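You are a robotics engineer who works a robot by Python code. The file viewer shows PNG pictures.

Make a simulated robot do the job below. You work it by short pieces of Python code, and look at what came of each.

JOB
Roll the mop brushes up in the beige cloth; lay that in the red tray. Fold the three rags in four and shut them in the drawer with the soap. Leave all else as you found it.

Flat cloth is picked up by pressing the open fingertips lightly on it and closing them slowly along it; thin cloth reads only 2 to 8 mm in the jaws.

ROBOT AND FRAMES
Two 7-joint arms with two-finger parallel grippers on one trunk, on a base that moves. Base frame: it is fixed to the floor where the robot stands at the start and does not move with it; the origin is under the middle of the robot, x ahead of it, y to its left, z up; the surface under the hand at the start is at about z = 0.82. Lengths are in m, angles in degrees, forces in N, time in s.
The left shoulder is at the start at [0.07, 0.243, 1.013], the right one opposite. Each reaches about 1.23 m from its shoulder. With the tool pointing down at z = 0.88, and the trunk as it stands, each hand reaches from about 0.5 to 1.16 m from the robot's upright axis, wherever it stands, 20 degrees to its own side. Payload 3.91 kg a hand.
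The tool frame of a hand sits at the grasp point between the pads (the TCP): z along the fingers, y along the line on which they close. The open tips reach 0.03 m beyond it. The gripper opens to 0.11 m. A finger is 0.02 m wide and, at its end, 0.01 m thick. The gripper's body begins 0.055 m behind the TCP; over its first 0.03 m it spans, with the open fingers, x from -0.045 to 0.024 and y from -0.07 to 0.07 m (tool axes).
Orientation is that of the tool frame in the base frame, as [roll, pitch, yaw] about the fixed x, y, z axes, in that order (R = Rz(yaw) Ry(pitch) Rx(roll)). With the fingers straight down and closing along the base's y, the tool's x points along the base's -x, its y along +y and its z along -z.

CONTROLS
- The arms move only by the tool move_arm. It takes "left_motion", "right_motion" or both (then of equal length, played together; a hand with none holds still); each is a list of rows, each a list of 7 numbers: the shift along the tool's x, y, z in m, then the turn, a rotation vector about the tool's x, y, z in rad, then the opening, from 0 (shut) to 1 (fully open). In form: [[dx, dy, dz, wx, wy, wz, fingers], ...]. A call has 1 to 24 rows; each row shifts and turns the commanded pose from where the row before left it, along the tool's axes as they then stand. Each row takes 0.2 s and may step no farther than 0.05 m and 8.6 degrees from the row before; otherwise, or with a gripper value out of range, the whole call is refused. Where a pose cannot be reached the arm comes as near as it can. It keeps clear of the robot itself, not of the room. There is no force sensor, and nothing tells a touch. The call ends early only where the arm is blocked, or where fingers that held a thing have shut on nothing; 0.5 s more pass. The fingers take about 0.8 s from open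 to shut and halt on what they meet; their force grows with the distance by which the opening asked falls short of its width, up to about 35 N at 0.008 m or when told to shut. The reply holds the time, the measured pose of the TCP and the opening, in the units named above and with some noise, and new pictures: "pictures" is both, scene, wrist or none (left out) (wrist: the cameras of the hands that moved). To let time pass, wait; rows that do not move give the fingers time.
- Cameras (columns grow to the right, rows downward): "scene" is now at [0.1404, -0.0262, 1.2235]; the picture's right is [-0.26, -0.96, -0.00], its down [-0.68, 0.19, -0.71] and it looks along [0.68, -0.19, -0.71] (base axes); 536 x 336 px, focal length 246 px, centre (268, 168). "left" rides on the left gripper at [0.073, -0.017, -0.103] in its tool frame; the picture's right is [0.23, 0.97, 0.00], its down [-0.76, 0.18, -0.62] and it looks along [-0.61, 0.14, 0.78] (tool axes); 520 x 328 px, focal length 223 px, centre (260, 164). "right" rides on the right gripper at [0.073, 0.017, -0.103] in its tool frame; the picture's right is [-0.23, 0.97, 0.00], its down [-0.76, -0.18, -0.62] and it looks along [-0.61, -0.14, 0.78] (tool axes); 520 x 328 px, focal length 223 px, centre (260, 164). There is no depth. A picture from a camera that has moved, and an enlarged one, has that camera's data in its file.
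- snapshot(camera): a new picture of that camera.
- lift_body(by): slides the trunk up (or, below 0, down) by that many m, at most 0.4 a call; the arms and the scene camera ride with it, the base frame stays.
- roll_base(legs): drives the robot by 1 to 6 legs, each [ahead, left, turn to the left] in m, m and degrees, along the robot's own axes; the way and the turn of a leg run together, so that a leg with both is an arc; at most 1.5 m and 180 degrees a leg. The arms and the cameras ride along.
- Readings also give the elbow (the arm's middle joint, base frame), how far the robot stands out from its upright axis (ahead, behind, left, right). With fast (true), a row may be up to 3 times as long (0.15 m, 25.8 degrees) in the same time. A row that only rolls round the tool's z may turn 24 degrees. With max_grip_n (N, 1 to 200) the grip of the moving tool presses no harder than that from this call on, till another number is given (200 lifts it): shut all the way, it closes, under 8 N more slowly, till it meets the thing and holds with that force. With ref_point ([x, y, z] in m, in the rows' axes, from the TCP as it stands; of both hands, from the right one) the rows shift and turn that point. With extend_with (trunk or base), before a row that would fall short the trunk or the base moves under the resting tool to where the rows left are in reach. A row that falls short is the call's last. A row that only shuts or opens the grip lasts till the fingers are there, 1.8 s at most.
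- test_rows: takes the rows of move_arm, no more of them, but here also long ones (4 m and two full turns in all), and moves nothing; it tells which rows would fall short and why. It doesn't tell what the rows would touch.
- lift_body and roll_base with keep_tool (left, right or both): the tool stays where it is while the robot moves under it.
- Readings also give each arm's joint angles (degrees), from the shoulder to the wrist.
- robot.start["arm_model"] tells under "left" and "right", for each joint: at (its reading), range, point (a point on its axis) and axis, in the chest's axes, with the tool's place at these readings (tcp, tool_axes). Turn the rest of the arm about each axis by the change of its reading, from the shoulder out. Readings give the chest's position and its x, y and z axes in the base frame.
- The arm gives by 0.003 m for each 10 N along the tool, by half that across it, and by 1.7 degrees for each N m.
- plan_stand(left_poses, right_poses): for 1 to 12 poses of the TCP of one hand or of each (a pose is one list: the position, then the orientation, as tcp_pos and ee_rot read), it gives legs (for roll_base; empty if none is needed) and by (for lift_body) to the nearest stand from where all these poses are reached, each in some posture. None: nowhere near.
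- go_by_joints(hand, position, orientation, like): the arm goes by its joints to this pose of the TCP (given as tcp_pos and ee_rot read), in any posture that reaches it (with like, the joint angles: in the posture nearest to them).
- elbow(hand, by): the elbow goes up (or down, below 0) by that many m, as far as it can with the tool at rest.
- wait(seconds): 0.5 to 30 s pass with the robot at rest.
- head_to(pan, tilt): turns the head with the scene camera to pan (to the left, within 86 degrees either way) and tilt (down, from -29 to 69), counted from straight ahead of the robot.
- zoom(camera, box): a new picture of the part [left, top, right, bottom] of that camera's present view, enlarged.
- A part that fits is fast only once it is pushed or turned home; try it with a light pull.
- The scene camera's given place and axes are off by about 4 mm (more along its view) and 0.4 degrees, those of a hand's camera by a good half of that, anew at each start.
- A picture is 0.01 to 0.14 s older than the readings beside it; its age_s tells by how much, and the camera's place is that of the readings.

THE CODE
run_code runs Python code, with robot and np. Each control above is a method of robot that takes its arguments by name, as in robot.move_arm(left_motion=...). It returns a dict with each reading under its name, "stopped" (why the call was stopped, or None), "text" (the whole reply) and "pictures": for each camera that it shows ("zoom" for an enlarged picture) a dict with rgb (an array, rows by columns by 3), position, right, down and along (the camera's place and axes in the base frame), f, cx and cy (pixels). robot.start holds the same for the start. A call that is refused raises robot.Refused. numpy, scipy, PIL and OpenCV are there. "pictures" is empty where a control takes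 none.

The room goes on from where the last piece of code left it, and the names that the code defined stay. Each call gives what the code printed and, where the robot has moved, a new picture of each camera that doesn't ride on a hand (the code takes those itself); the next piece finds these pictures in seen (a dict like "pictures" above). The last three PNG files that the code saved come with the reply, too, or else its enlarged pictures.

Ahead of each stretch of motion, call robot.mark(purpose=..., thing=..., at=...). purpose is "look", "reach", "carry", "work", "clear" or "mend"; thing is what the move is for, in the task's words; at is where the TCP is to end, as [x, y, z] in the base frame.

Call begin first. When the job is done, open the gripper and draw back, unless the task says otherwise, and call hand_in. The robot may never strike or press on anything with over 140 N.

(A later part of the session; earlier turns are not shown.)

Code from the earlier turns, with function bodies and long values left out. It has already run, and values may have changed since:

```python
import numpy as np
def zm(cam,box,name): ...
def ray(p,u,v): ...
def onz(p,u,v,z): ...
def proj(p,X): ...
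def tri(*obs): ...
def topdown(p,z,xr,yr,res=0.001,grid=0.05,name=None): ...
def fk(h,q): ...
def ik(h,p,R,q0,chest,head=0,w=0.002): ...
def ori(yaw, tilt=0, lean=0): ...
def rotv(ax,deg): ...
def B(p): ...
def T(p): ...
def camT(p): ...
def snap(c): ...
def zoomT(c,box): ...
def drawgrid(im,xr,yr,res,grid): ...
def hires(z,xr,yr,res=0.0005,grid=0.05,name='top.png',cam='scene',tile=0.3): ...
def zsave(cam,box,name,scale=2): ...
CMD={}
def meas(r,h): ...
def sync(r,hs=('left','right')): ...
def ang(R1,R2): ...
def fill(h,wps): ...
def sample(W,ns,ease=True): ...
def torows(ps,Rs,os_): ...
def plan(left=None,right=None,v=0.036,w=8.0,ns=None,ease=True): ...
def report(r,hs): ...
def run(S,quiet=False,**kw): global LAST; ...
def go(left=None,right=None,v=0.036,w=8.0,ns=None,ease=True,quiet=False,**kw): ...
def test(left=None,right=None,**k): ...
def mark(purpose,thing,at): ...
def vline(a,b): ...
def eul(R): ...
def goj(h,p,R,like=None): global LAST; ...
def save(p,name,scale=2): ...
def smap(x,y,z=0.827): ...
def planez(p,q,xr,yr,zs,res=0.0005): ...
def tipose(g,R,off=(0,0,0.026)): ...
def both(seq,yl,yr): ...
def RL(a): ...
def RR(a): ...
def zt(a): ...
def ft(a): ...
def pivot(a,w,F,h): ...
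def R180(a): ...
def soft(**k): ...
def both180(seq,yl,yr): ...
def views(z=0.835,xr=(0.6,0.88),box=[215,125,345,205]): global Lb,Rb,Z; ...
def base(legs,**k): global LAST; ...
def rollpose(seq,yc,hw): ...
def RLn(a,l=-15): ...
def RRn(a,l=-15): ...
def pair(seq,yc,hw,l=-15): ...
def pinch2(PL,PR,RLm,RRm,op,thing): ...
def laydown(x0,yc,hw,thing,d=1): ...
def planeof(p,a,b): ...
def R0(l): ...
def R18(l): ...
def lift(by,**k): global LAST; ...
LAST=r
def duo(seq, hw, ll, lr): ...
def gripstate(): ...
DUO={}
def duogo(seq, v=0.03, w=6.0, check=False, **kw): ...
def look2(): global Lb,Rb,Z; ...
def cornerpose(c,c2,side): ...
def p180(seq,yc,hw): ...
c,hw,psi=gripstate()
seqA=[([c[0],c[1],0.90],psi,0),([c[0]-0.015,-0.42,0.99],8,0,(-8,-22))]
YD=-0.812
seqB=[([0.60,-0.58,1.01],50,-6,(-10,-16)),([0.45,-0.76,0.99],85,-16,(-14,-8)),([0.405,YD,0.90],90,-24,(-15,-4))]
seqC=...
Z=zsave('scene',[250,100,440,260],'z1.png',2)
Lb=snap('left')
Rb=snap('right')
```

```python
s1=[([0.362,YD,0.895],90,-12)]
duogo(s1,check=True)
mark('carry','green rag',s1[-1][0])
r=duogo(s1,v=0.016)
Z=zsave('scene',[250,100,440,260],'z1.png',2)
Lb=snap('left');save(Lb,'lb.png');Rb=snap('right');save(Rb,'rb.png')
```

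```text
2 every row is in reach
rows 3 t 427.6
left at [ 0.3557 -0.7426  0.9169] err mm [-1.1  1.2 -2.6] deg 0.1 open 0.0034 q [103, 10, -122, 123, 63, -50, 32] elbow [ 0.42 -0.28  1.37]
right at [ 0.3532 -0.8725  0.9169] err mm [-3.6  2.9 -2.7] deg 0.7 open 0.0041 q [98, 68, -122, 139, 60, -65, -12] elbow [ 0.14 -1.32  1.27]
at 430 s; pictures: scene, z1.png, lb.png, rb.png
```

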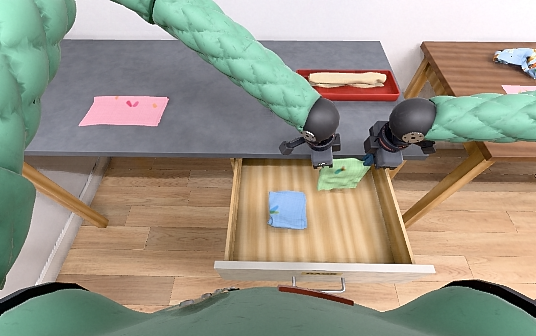

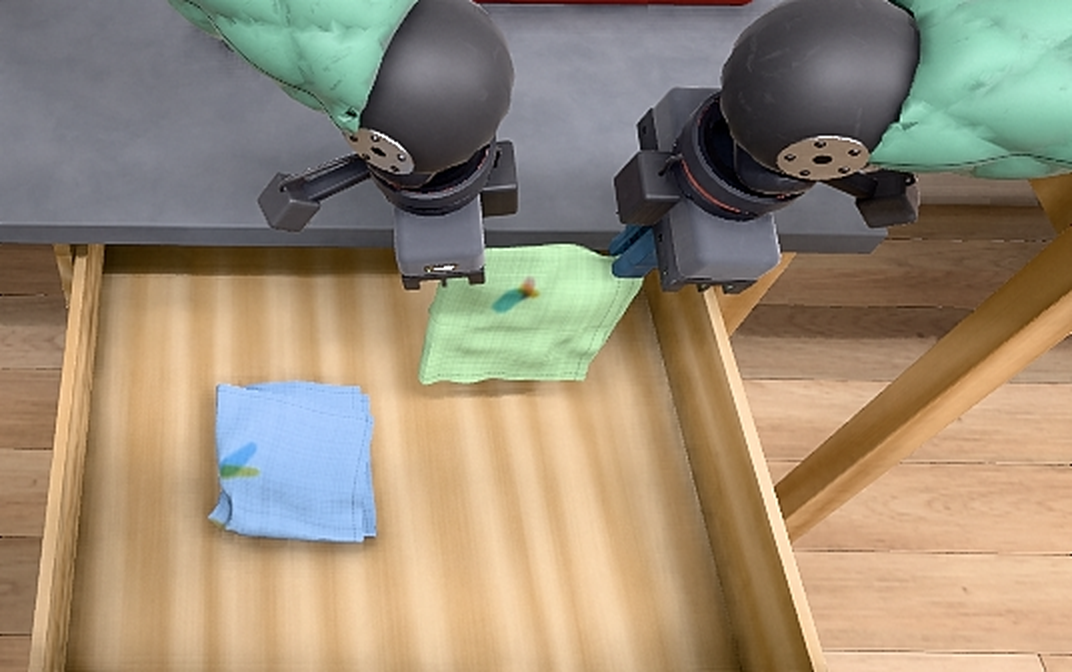

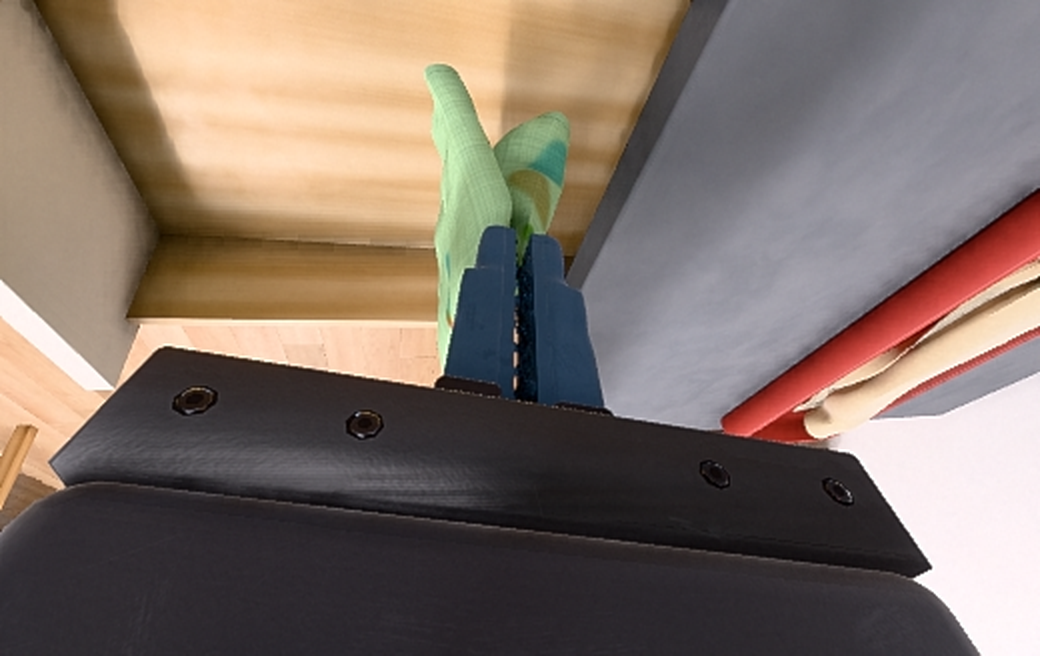

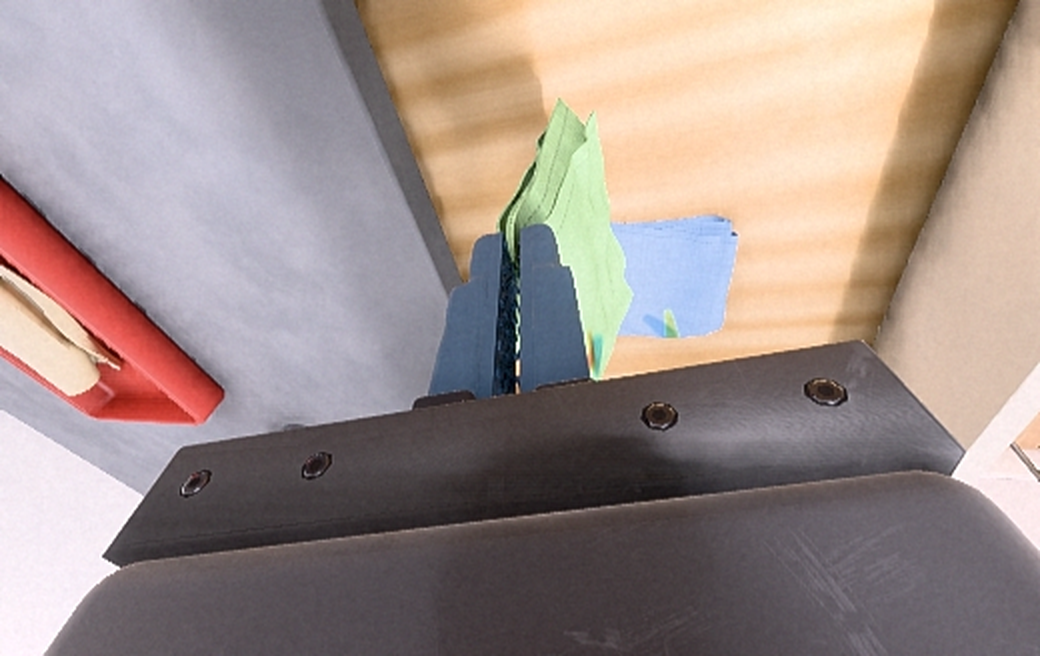

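```python
s2=[([0.375,YD,0.835],90,-20),([0.403,YD,0.792],90,-32),([0.432,YD,0.770],90,-42),([0.395,YD,0.752],90,-40)]
s3=[([0.355,YD,0.738],90,-36),([0.318,YD,0.712],90,-35),([0.283,YD,0.672],90,-33),([0.262,YD,0.650],90,-31)]
duogo(s2+s3,check=True)
mark('carry','green rag',s3[-1][0])
r=duogo(s2,v=[0.025,0.022,0.016,0.016])
Z=zsave('scene',[250,130,440,290],'z1.png',2)
Lb=snap('left');save(Lb,'lb.png');Rb=snap('right');save(Rb,'rb.png')
```

```text
17 every row is in reach
rows 12 t 433.5
left at [ 0.3785 -0.7419  0.7686] err mm [-0.4  1.8 -2.6] deg 0.3 open 0.0034 q [85, 6, -130, 117, 19, -71, 45] elbow [ 0.43 -0.32  1.2 ]
right at [ 0.3764 -0.8731  0.7689] err mm [-2.4  2.4 -2.4] deg 0.6 open 0.0039 q [74, 64, -124, 132, 2, -60, 14] elbow [ 0.16 -1.3   1.17]
at 434 s; pictures: scene, z1.png, lb.png, rb.png
```

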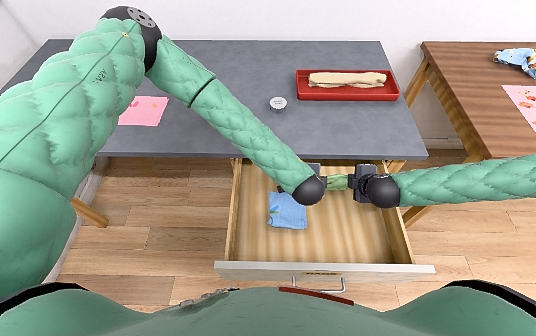

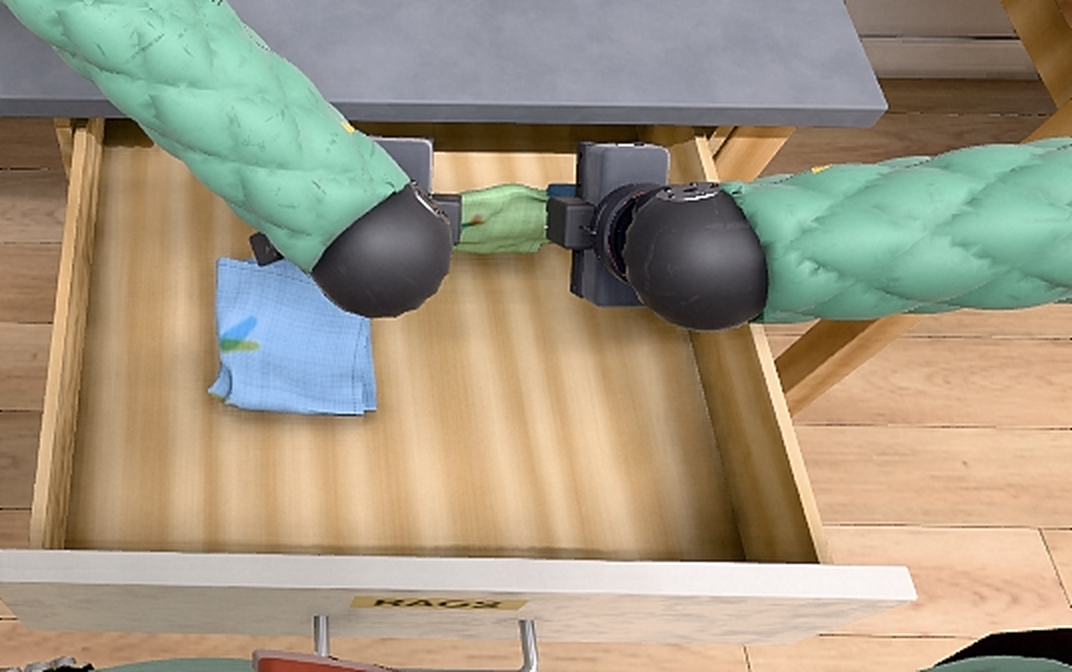

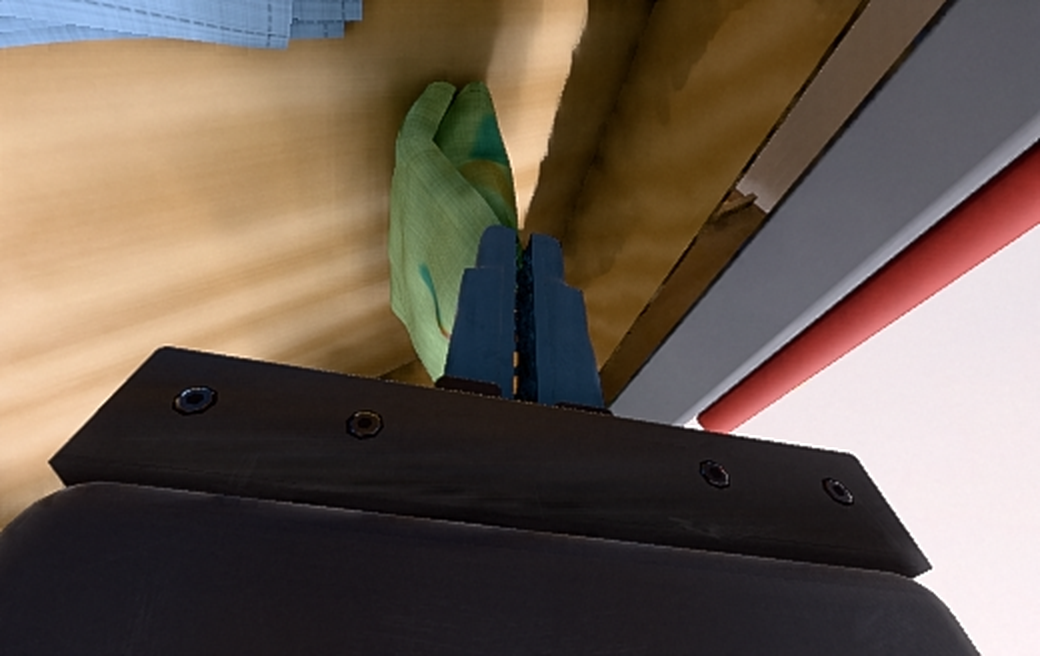

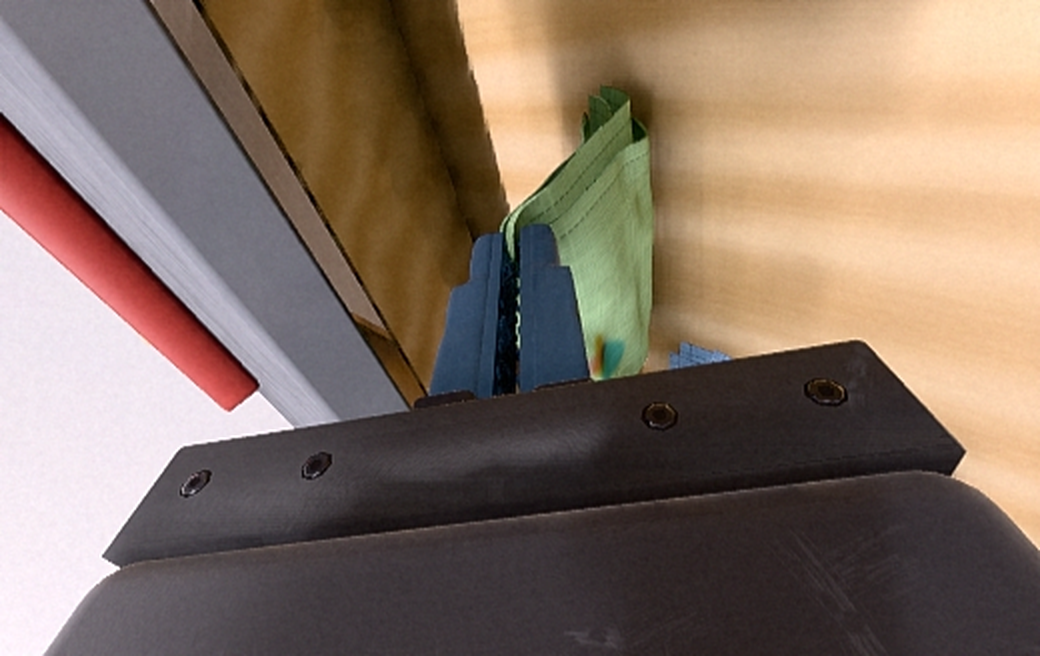

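```python
r=duogo(s3,v=[0.018,0.018,0.018,0.012])
Z=zsave('scene',[250,150,440,310],'z1.png',2)
Lb=snap('left');save(Lb,'lb.png');Rb=snap('right');save(Rb,'rb.png')
```

```text
rows 12 t 436.5
left at [ 0.2476 -0.7411  0.6688] err mm [-1.5  2.6 -2.7] deg 0.4 open 0.0035 q [68, 7, -129, 117, 13, -76, 43] elbow [ 0.39 -0.31  1.04]
right at [ 0.2478 -0.8724  0.6691] err mm [-1.2  3.  -2.5] deg 0.9 open 0.0039 q [58, 64, -123, 132, -6, -62, 18] elbow [ 0.12 -1.3   1.11]
at 437 s; pictures: scene, z1.png, lb.png, rb.png
```

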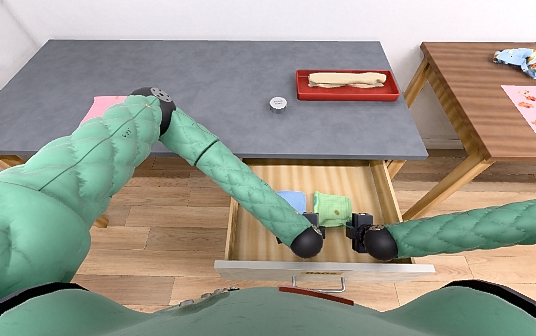

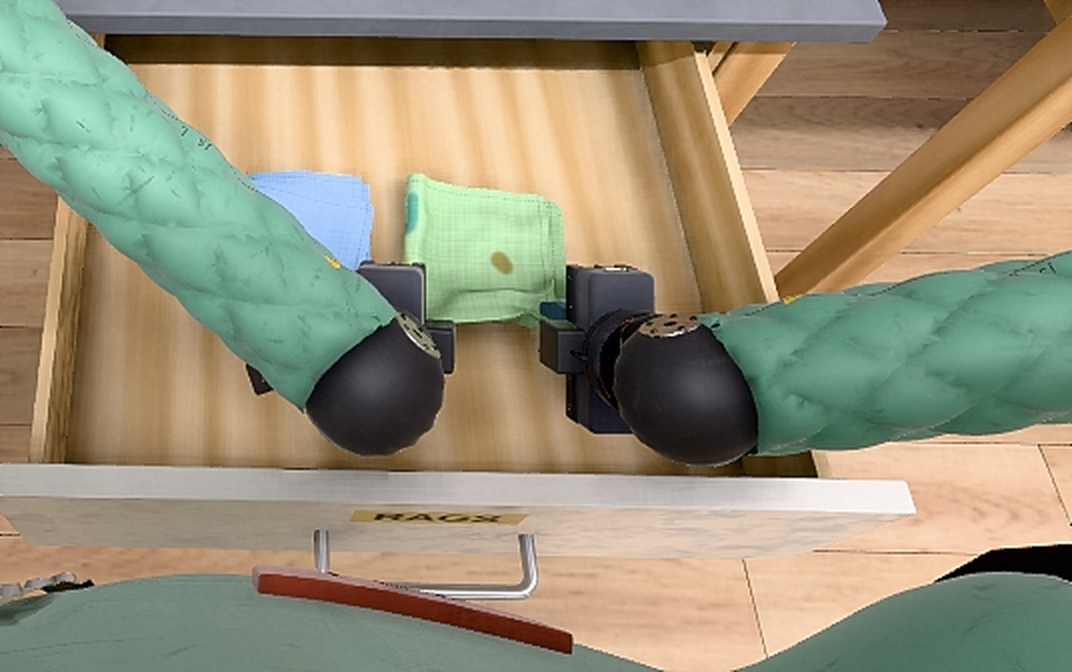

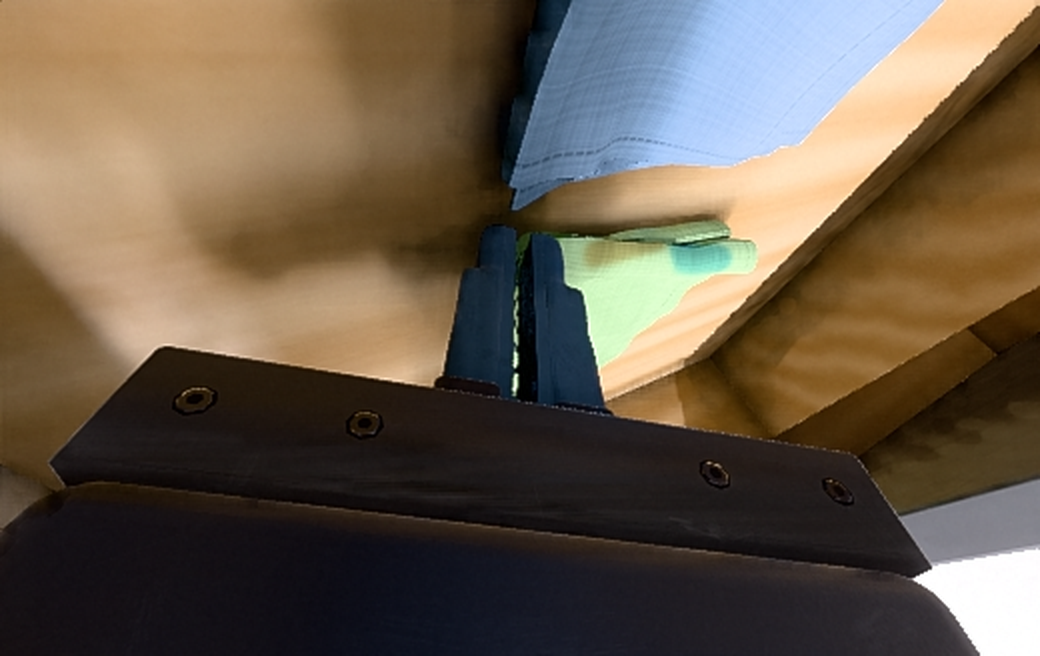

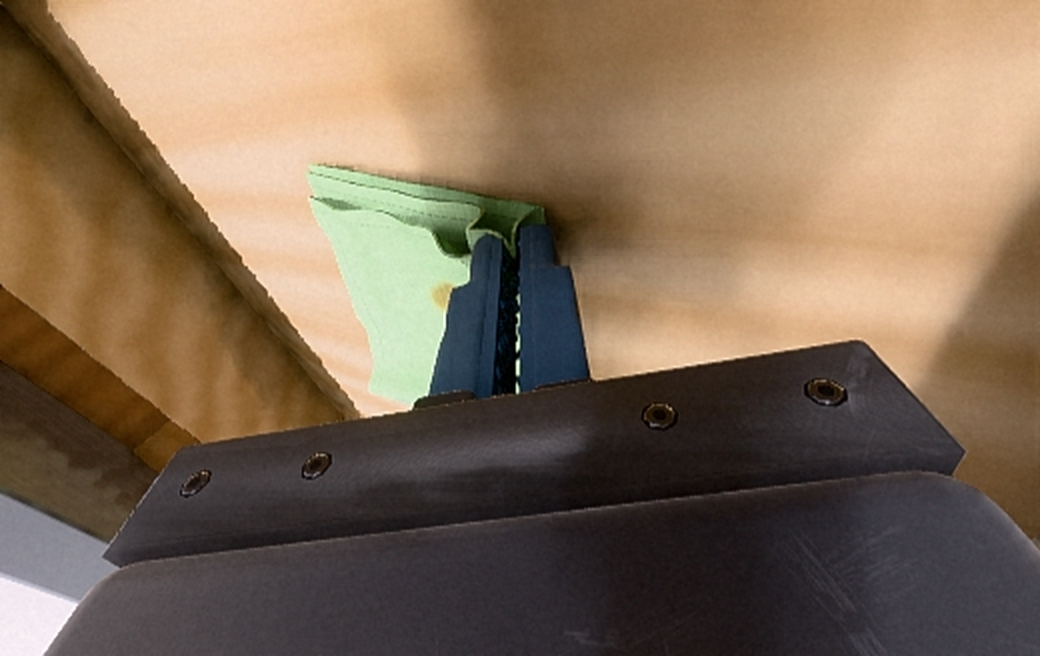

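```python
r=duogo([([0.252,YD,0.649],90,-30)],v=0.006,quiet=True)
PL,RLm=CMD['left'][0].copy(),CMD['left'][1].copy();PR,RRm=CMD['right'][0].copy(),CMD['right'][1].copy()
mark('clear','green rag',PL+[0.0,0.01,0.08])
r=soft(left=[(PL+[0,0,0.002],None,0.018)],right=[(PR+[0,0,0.002],None,0.018)],ns=[2],quiet=True)
Lw=[(PL+[-0.008,0.006,0.022],rotv([0,1,0],3)@RLm),(PL+[0.005,0.012,0.08],rotv([0,1,0],12)@RLm)]
Rw=[(PR+[-0.008,-0.008,0.022],rotv([0,1,0],3)@RRm),(PR+[0.005,-0.014,0.08],rotv([0,1,0],12)@RRm)]
r=soft(left=Lw,right=Rw,v=[0.011,0.025])
Z=zsave('scene',[250,150,440,310],'z1.png',2)
Lb=snap('left');save(Lb,'lb.png');Rb=snap('right');save(Rb,'rb.png')
```

```text
rows 6 t 439.7
left at [ 0.2433 -0.7293  0.7482] err mm [-1.2  2.4 -2.5] deg 0.1 open 0.0176 q [75, 11, -123, 124, 31, -70, 39] elbow [ 0.4  -0.27  1.11]
right at [ 0.2425 -0.8865  0.7474] err mm [-1.9  2.9 -3.4] deg 0.5 open 0.0179 q [70, 70, -124, 139, 21, -60, 3] elbow [ 0.1  -1.33  1.17]
at 440 s; pictures: scene, z1.png, lb.png, rb.png
```

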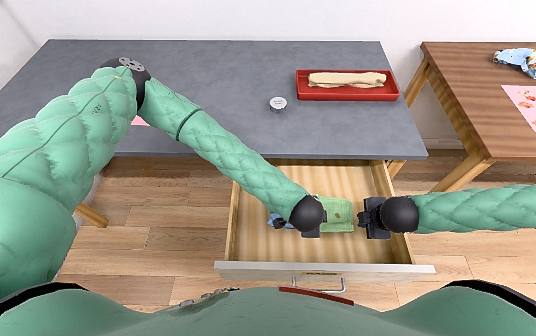

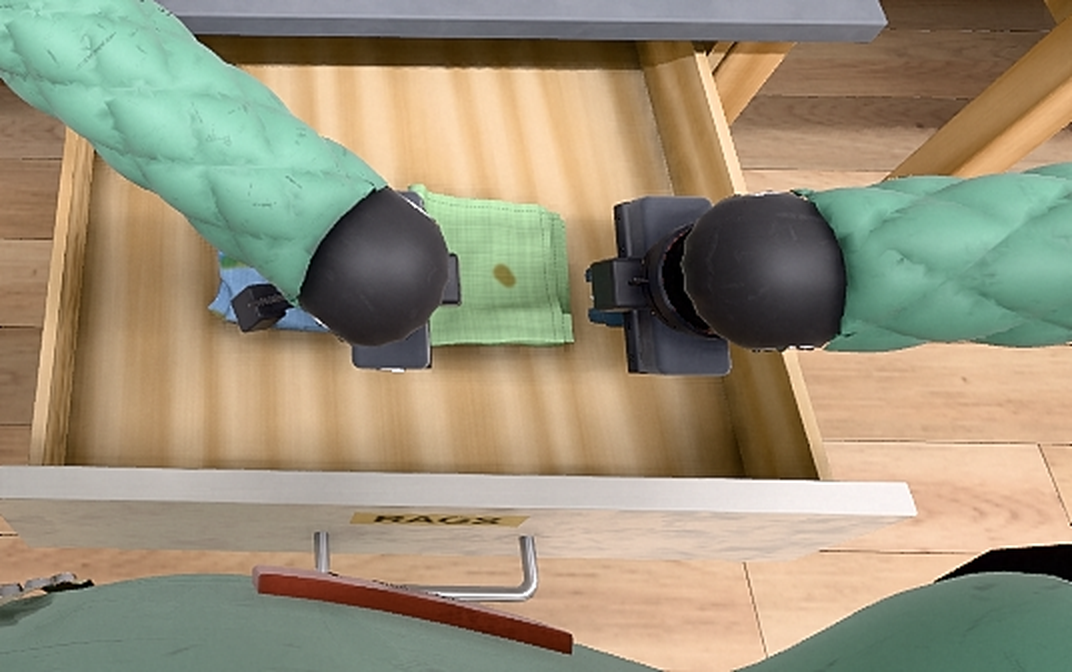

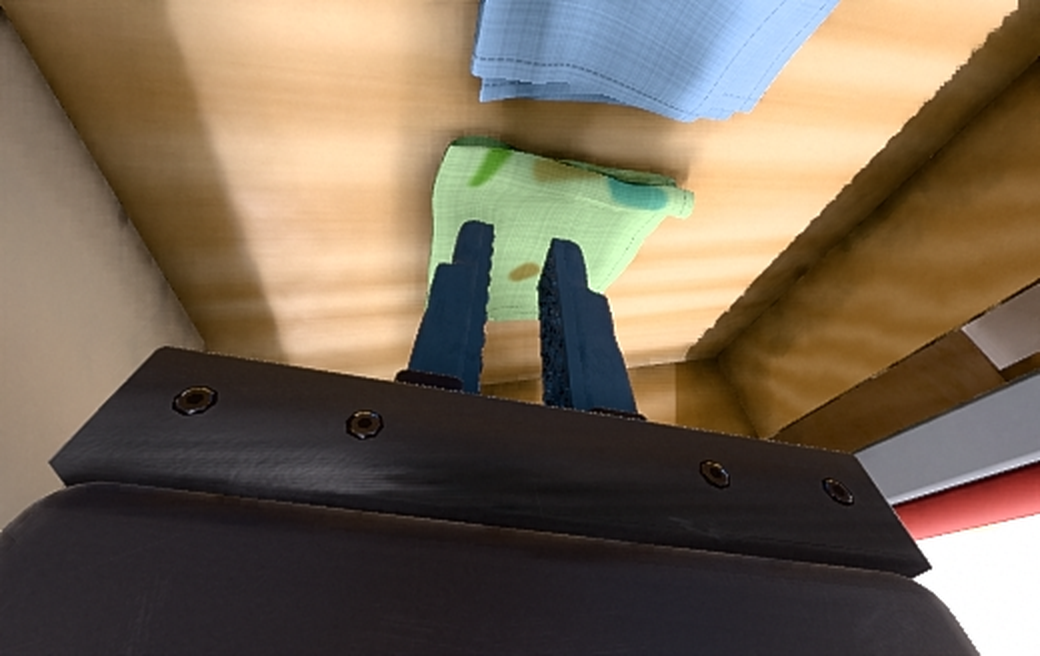

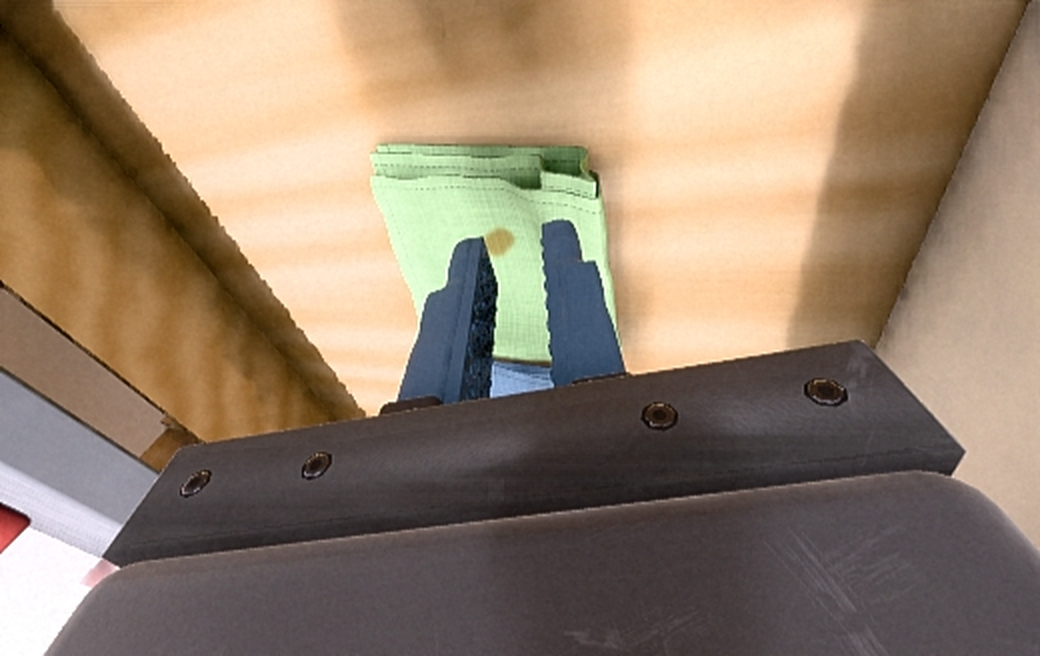

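```python
Lw=[([0.33,-0.69,0.88],rotv([0,0,1],80)@ori(0,0,-12),0.025),([0.52,-0.53,0.95],rotv([0,0,1],45)@ori(0,0,-10),0.035),([0.715,-0.40,0.915],R0(-8),0.04)]
Rw=[([0.33,-0.87,0.875],rotv([0,0,1],80)@ori(180,0,-8),0.022),([0.43,-0.66,0.95],rotv([0,0,1],45)@ori(180,0,-15),0.027),([0.555,-0.40,0.915],R180(-22),0.03)]
test(left=Lw,right=Rw)
print(LAST['robot x, y, heading'],LAST['stands out'])
```

```text
22 rows; every row is in reach
[-0.1385, -0.6036, 4.1] [0.69, 0.27, 0.41, 0.83]
at 440 s; pictures: scene
```

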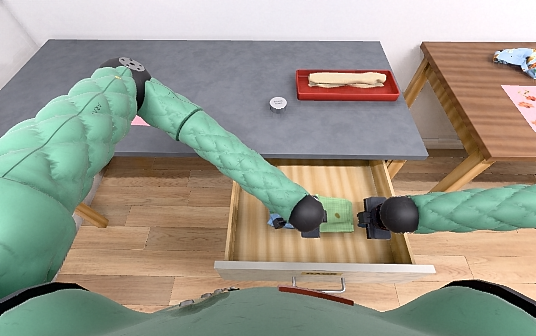

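```python
mark('reach','pink rag',[0.715,-0.06,0.915])
r=soft(left=Lw,right=Rw,v=0.04)
Z=zsave('scene',[240,160,400,260],'z1.png',2)
r=base([[0.003,0.34,0]])
r=robot.wait(seconds=0.5);LAST=r;sync(r);report(r,{'left':0,'right':0})
Lb=snap('left');save(Lb,'lb.png');Rb=snap('right');save(Rb,'rb.png')
```

```text
rows 20 t 444.8
left at [ 0.7149 -0.3978  0.9119] err mm [-0.1  2.2 -3.1] deg 0.2 open 0.0398 q [93, 31, -112, 79, 102, -76, -136] elbow [ 0.37 -0.09  1.28]
right at [ 0.5539 -0.3972  0.9124] err mm [-1.1  2.8 -2.6] deg 0.7 open 0.03 q [81, 11, -98, 99, 56, -82, 94] elbow [ 0.43 -0.89  1.18]
None [-0.1594, -0.2609, 4.7] [-0.1755 -0.2504  0.    ] [1.01, 0.27, 0.59, 0.37]
left at [ 0.7104 -0.0536  0.9123] err mm [0. 0. 0.] deg 0.0 open 0.0398 q [93, 31, -112, 79, 102, -76, -136] elbow [0.36 0.25 1.28]
right at [ 0.5496 -0.0539  0.9123] err mm [0. 0. 0.] deg 0.0 open 0.03 q [81, 11, -98, 98, 56, -82, 94] elbow [ 0.43 -0.55  1.18]
at 448 s; pictures: scene, z1.png, lb.png, rb.png
```

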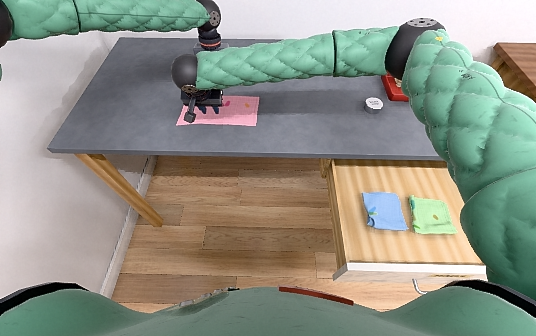

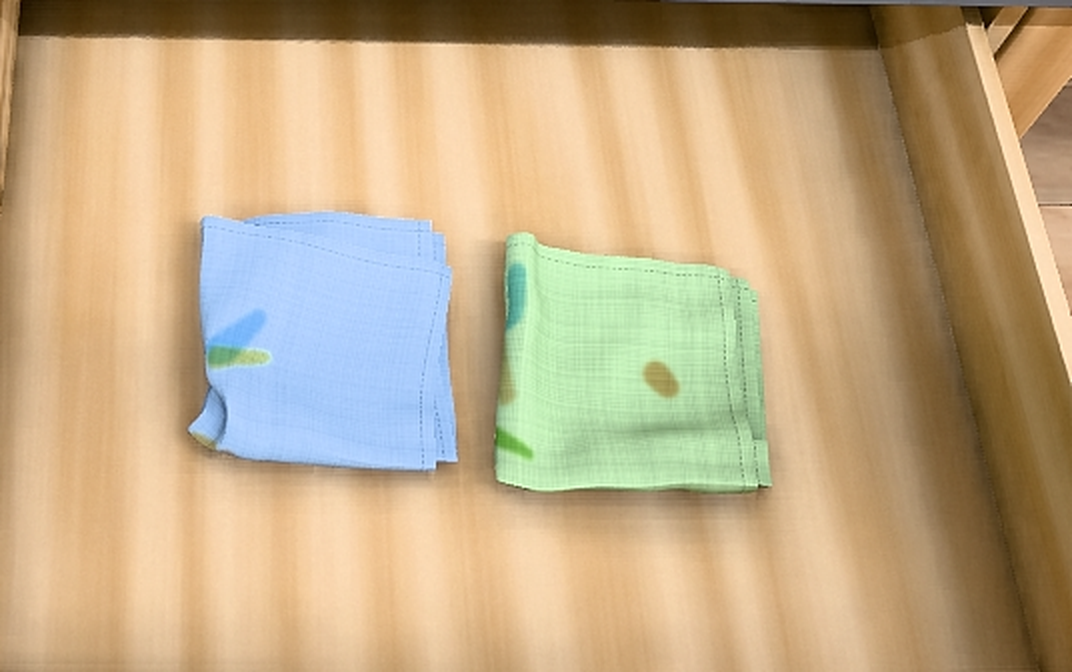

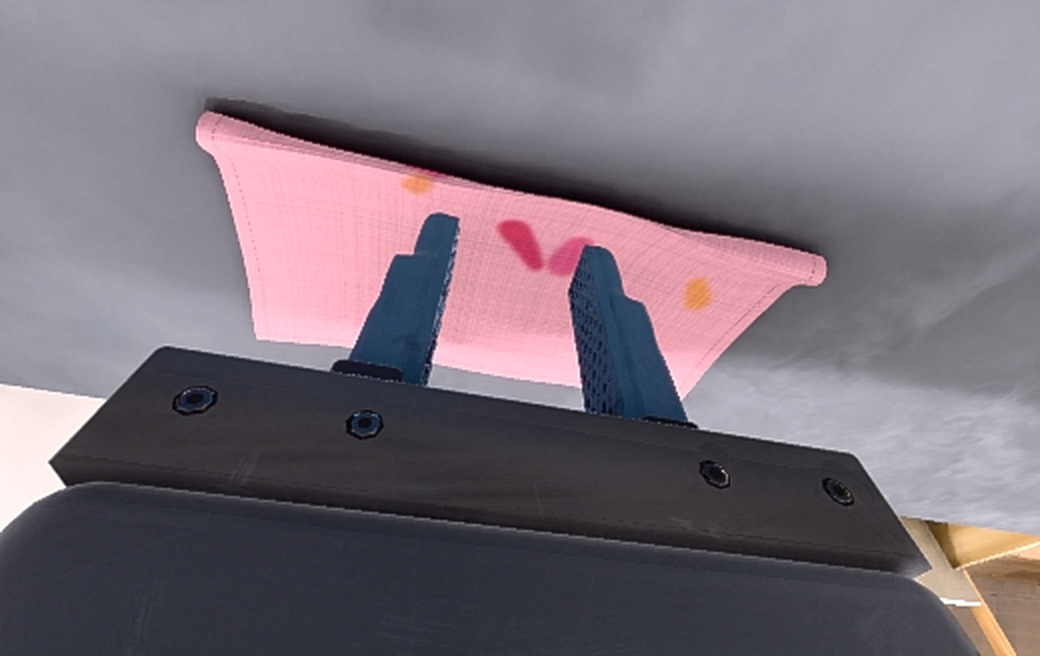

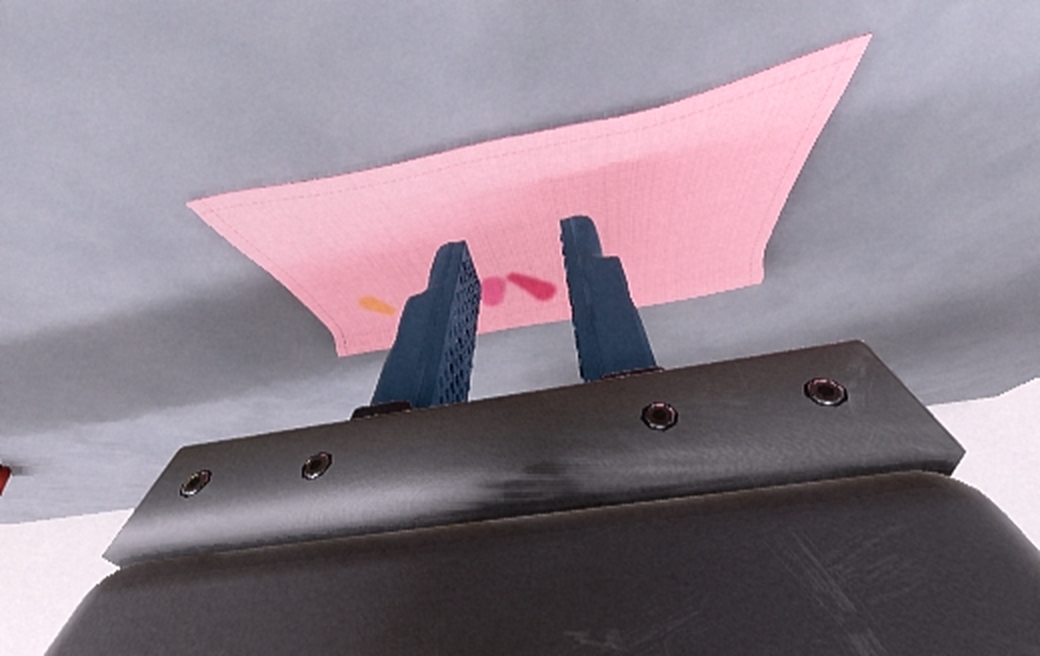

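```python
for nm,p,pts,z in (('L crease',Lb,[(208,111),(822,256),(450,178),(520,192),(600,209)],0.826),('R hem',Rb,[(872,34),(187,204),(450,149),(520,135),(600,120)],0.823)):
    for u,v in pts: print(nm,np.round(onz(p,u/2,v/2,z),4))
print(tri((Lb,197/2,140/2),(Rb,762/2,282/2)),tri((Lb,824/2,280/2),(Rb,338/2,356/2)))
zsave('right',[150,20,370,120],'rb.png',2);zsave('left',[170,60,350,140],'lb.png',2)
```

```text
L crease [0.7012 0.0728 0.826 ]
L crease [ 0.7011 -0.2023  0.826 ]
L crease [ 0.6967 -0.0231  0.826 ]
L crease [ 0.6978 -0.0538  0.826 ]
L crease [ 0.6986 -0.0906  0.826 ]
R hem [0.5556 0.0789 0.823 ]
R hem [ 0.5564 -0.1981  0.823 ]
R hem [ 0.5607 -0.078   0.823 ]
R hem [ 0.562  -0.0488  0.823 ]
R hem [ 0.5639 -0.0167  0.823 ]
(array([0.6934, 0.0733, 0.835 ]), [0.001, 0.001]) (array([ 0.6927, -0.2071,  0.8333]), [0.0005, 0.0005])
at 448 s; pictures: rb.png, lb.png
```

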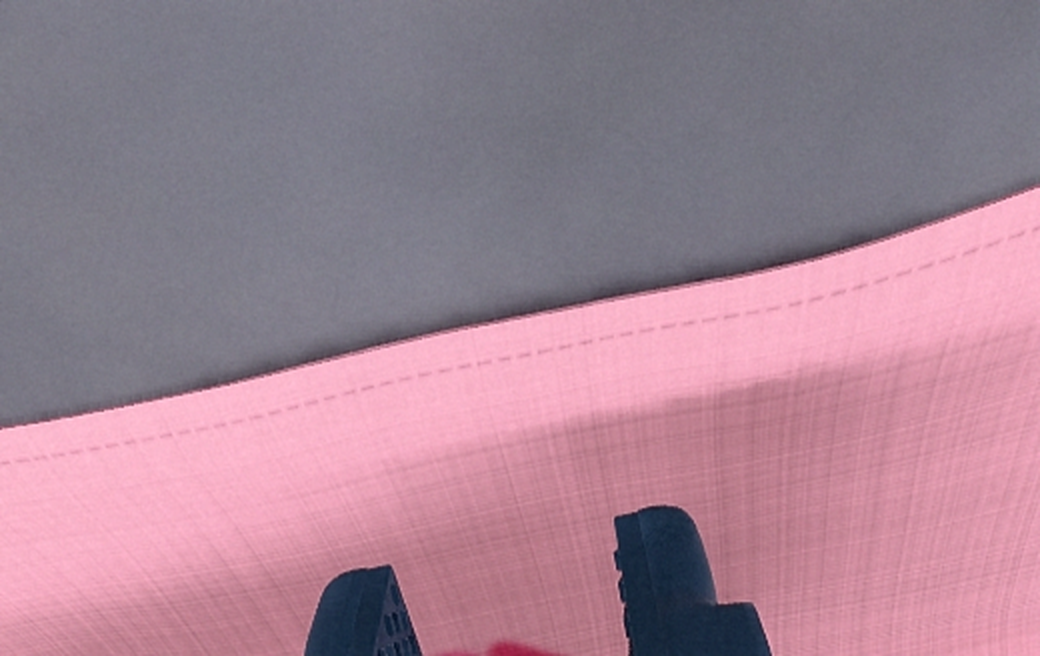

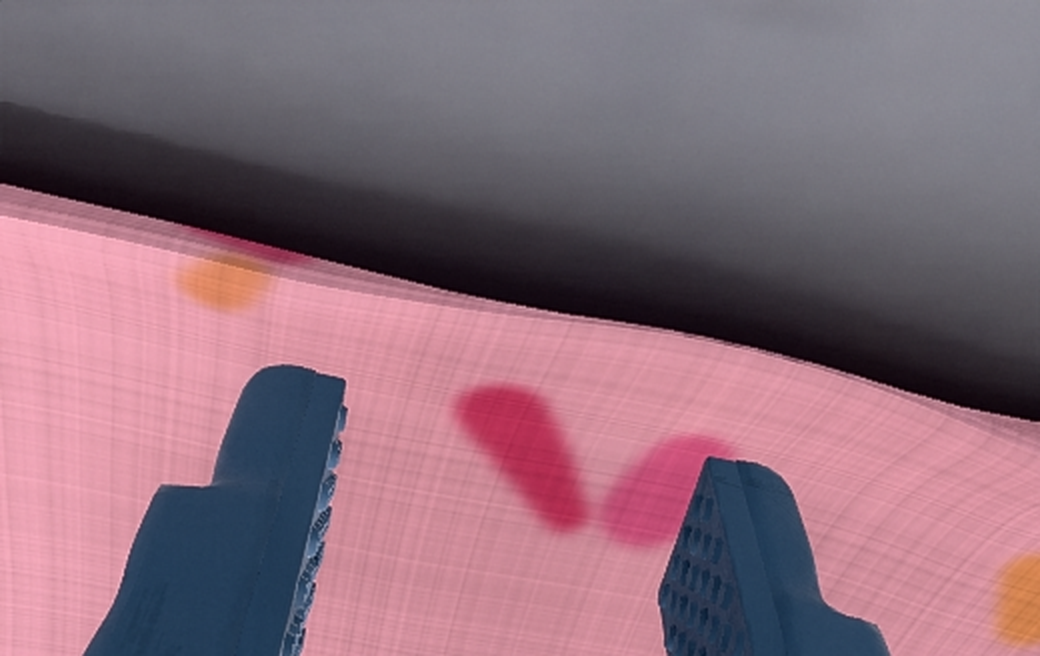

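```python
YP=-0.062
P=np.array([0.5625,YP,0.8500])
mark('reach','pink rag',P)
r=go(left=[([0.714,YP,0.895],R0(-8),0.04),([0.716,YP,0.885],),([0.716,YP,0.884],)],right=[(P+[-0.003,0,0.025],R180(-24),0.032),(P+[0,0,0.007],R180(-25)),(P,)],ns=[2,2,2])
mark('work','pink rag',P+[0.025,0,0.008])
r=soft(right=[(P,None,0.004),(None,None,0.0)],ns=[6,1],ease=False,max_grip_n=22)
r=soft(right=[(P+[0.004,0,0.010],),(P+[0.026,0,0.010],)],ns=[2,3])
Lb=snap('left');save(Lb,'lb.png');Rb=snap('right');save(Rb,'rb.png')
Z=zsave('scene',[168,84,268,136],'z1.png',2)
```

```text
rows 6 t 450.9
left at [ 0.7153 -0.0624  0.8841] err mm [-0.7 -0.4  0.1] deg 0.4 open 0.0398 q [91, 30, -112, 76, 101, -75, -137] elbow [0.37 0.24 1.26]
right at [ 0.5626 -0.0623  0.8532] err mm [ 0.1 -0.3  3.2] deg 0.3 open 0.0319 q [78, 11, -101, 96, 50, -79, 94] elbow [ 0.42 -0.55  1.15]
rows 7 t 454.2
right at [ 0.5626 -0.0617  0.8532] err mm [0.1 0.3 3.2] deg 0.4 open 0.0049 q [78, 11, -101, 96, 50, -79, 94] elbow [ 0.42 -0.55  1.14]
rows 5 t 455.5
right at [ 0.5879 -0.0623  0.8602] err mm [-0.6 -0.3  0.2] deg 0.2 open 0.0048 q [79, 11, -101, 93, 52, -78, 92] elbow [ 0.43 -0.55  1.15]
at 456 s; pictures: scene, lb.png, rb.png, z1.png
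```

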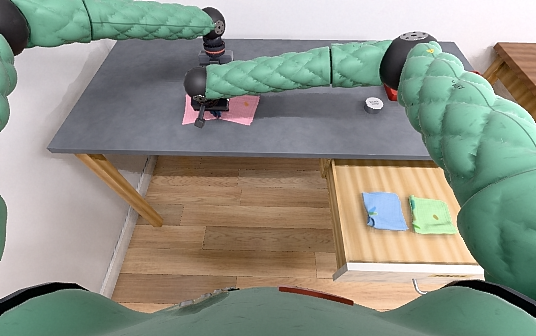

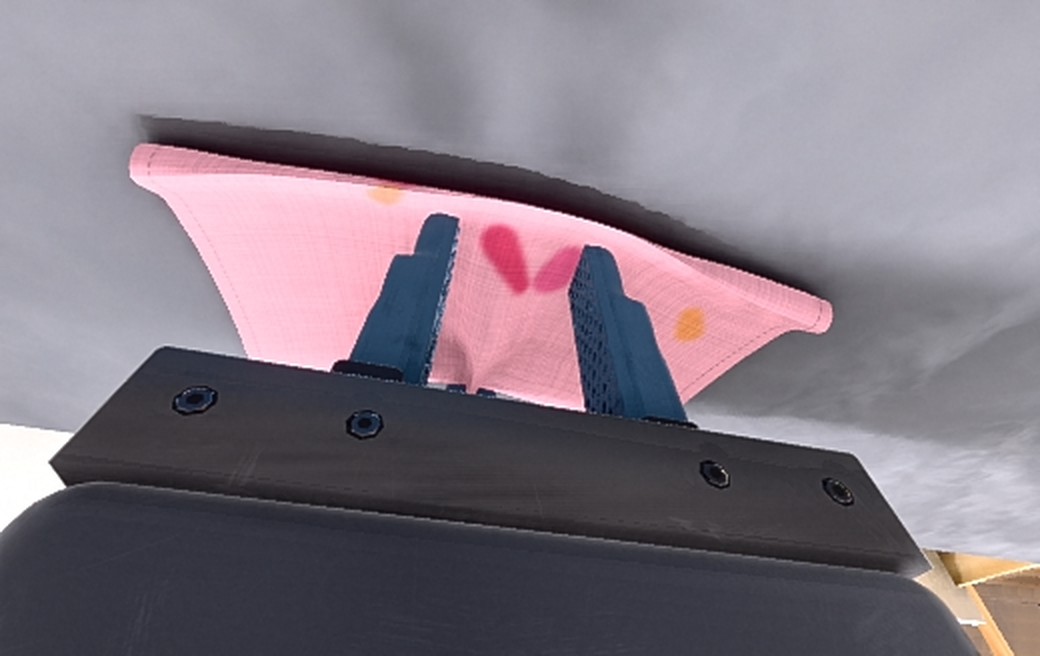

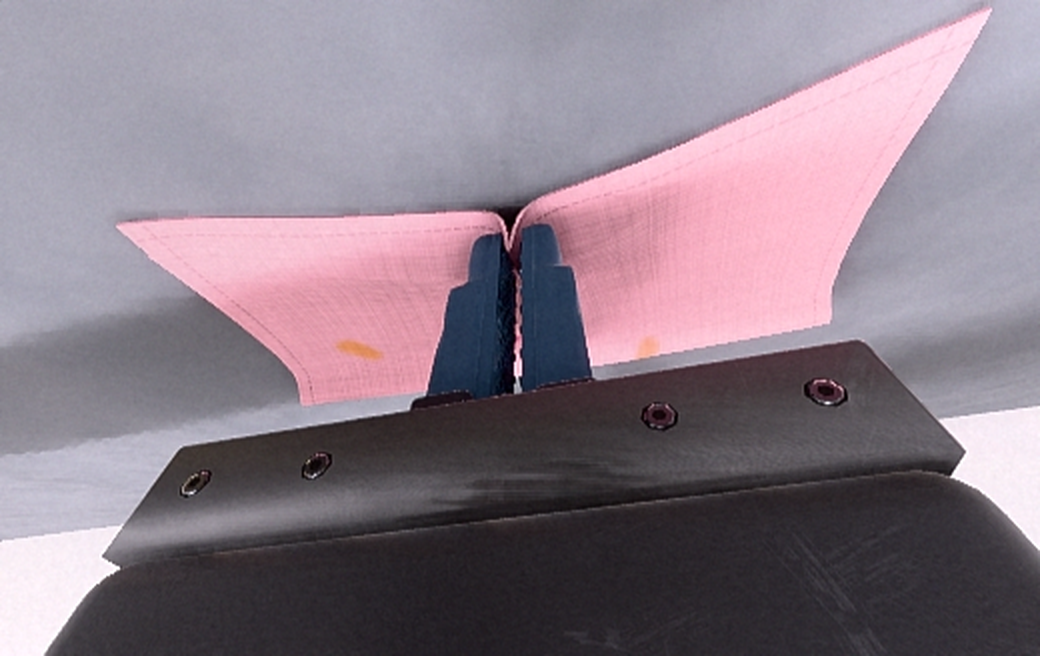

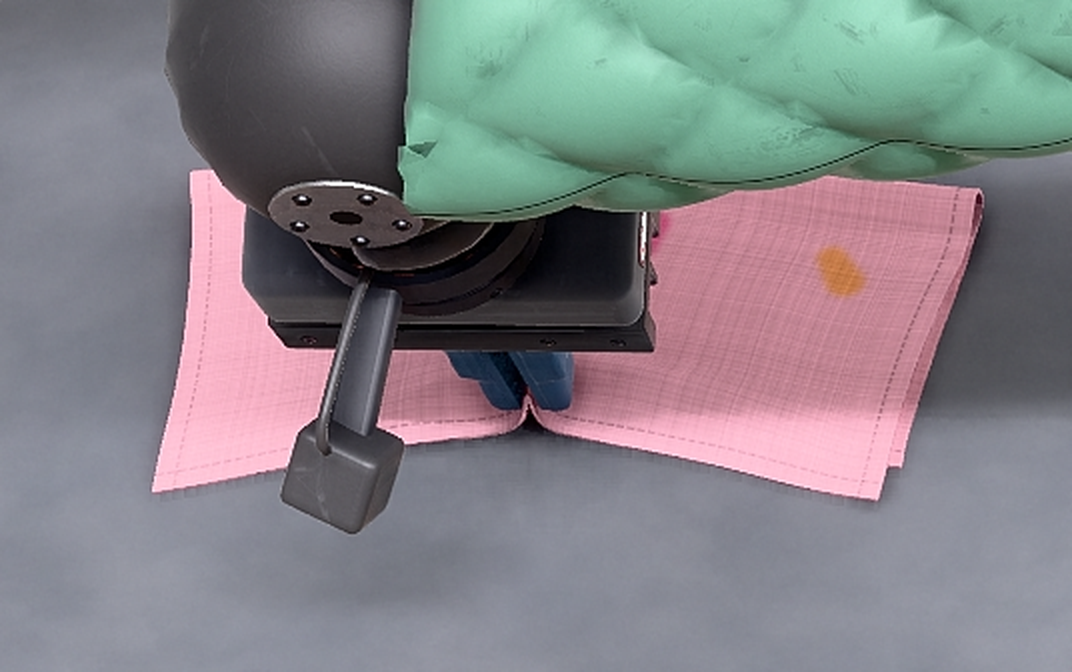

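```python
zsave('right',[225,88,290,135],'rb.png',2)
Z=zsave('scene',[205,108,230,124],'z1.png',2)
for nm,p,pts,z in (('L crease',Lb,[(142,143),(828,302),(450,191),(520,205),(600,223)],0.830),):
    for u,v in pts: print(nm,np.round(onz(p,u/2,v/2,z),4))
print(tri((Lb,131/2,178/2),(Rb,830/2,322/2)),tri((Lb,828/2,330/2),(Rb,302/2,405/2)))
zsave('left',[170,70,350,200],'lb.png',2)
```

```text
L crease [0.706  0.0698 0.83  ]
L crease [ 0.7026 -0.2013  0.83  ]
L crease [ 0.7144 -0.035   0.83  ]
L crease [ 0.7151 -0.0609  0.83  ]
L crease [ 0.7153 -0.092   0.83  ]
(array([0.6971, 0.0705, 0.8375]), [0.0014, 0.0014]) (array([ 0.6918, -0.2075,  0.8355]), [0.0001, 0.0001])
at 456 s; pictures: rb.png, z1.png, lb.png
```

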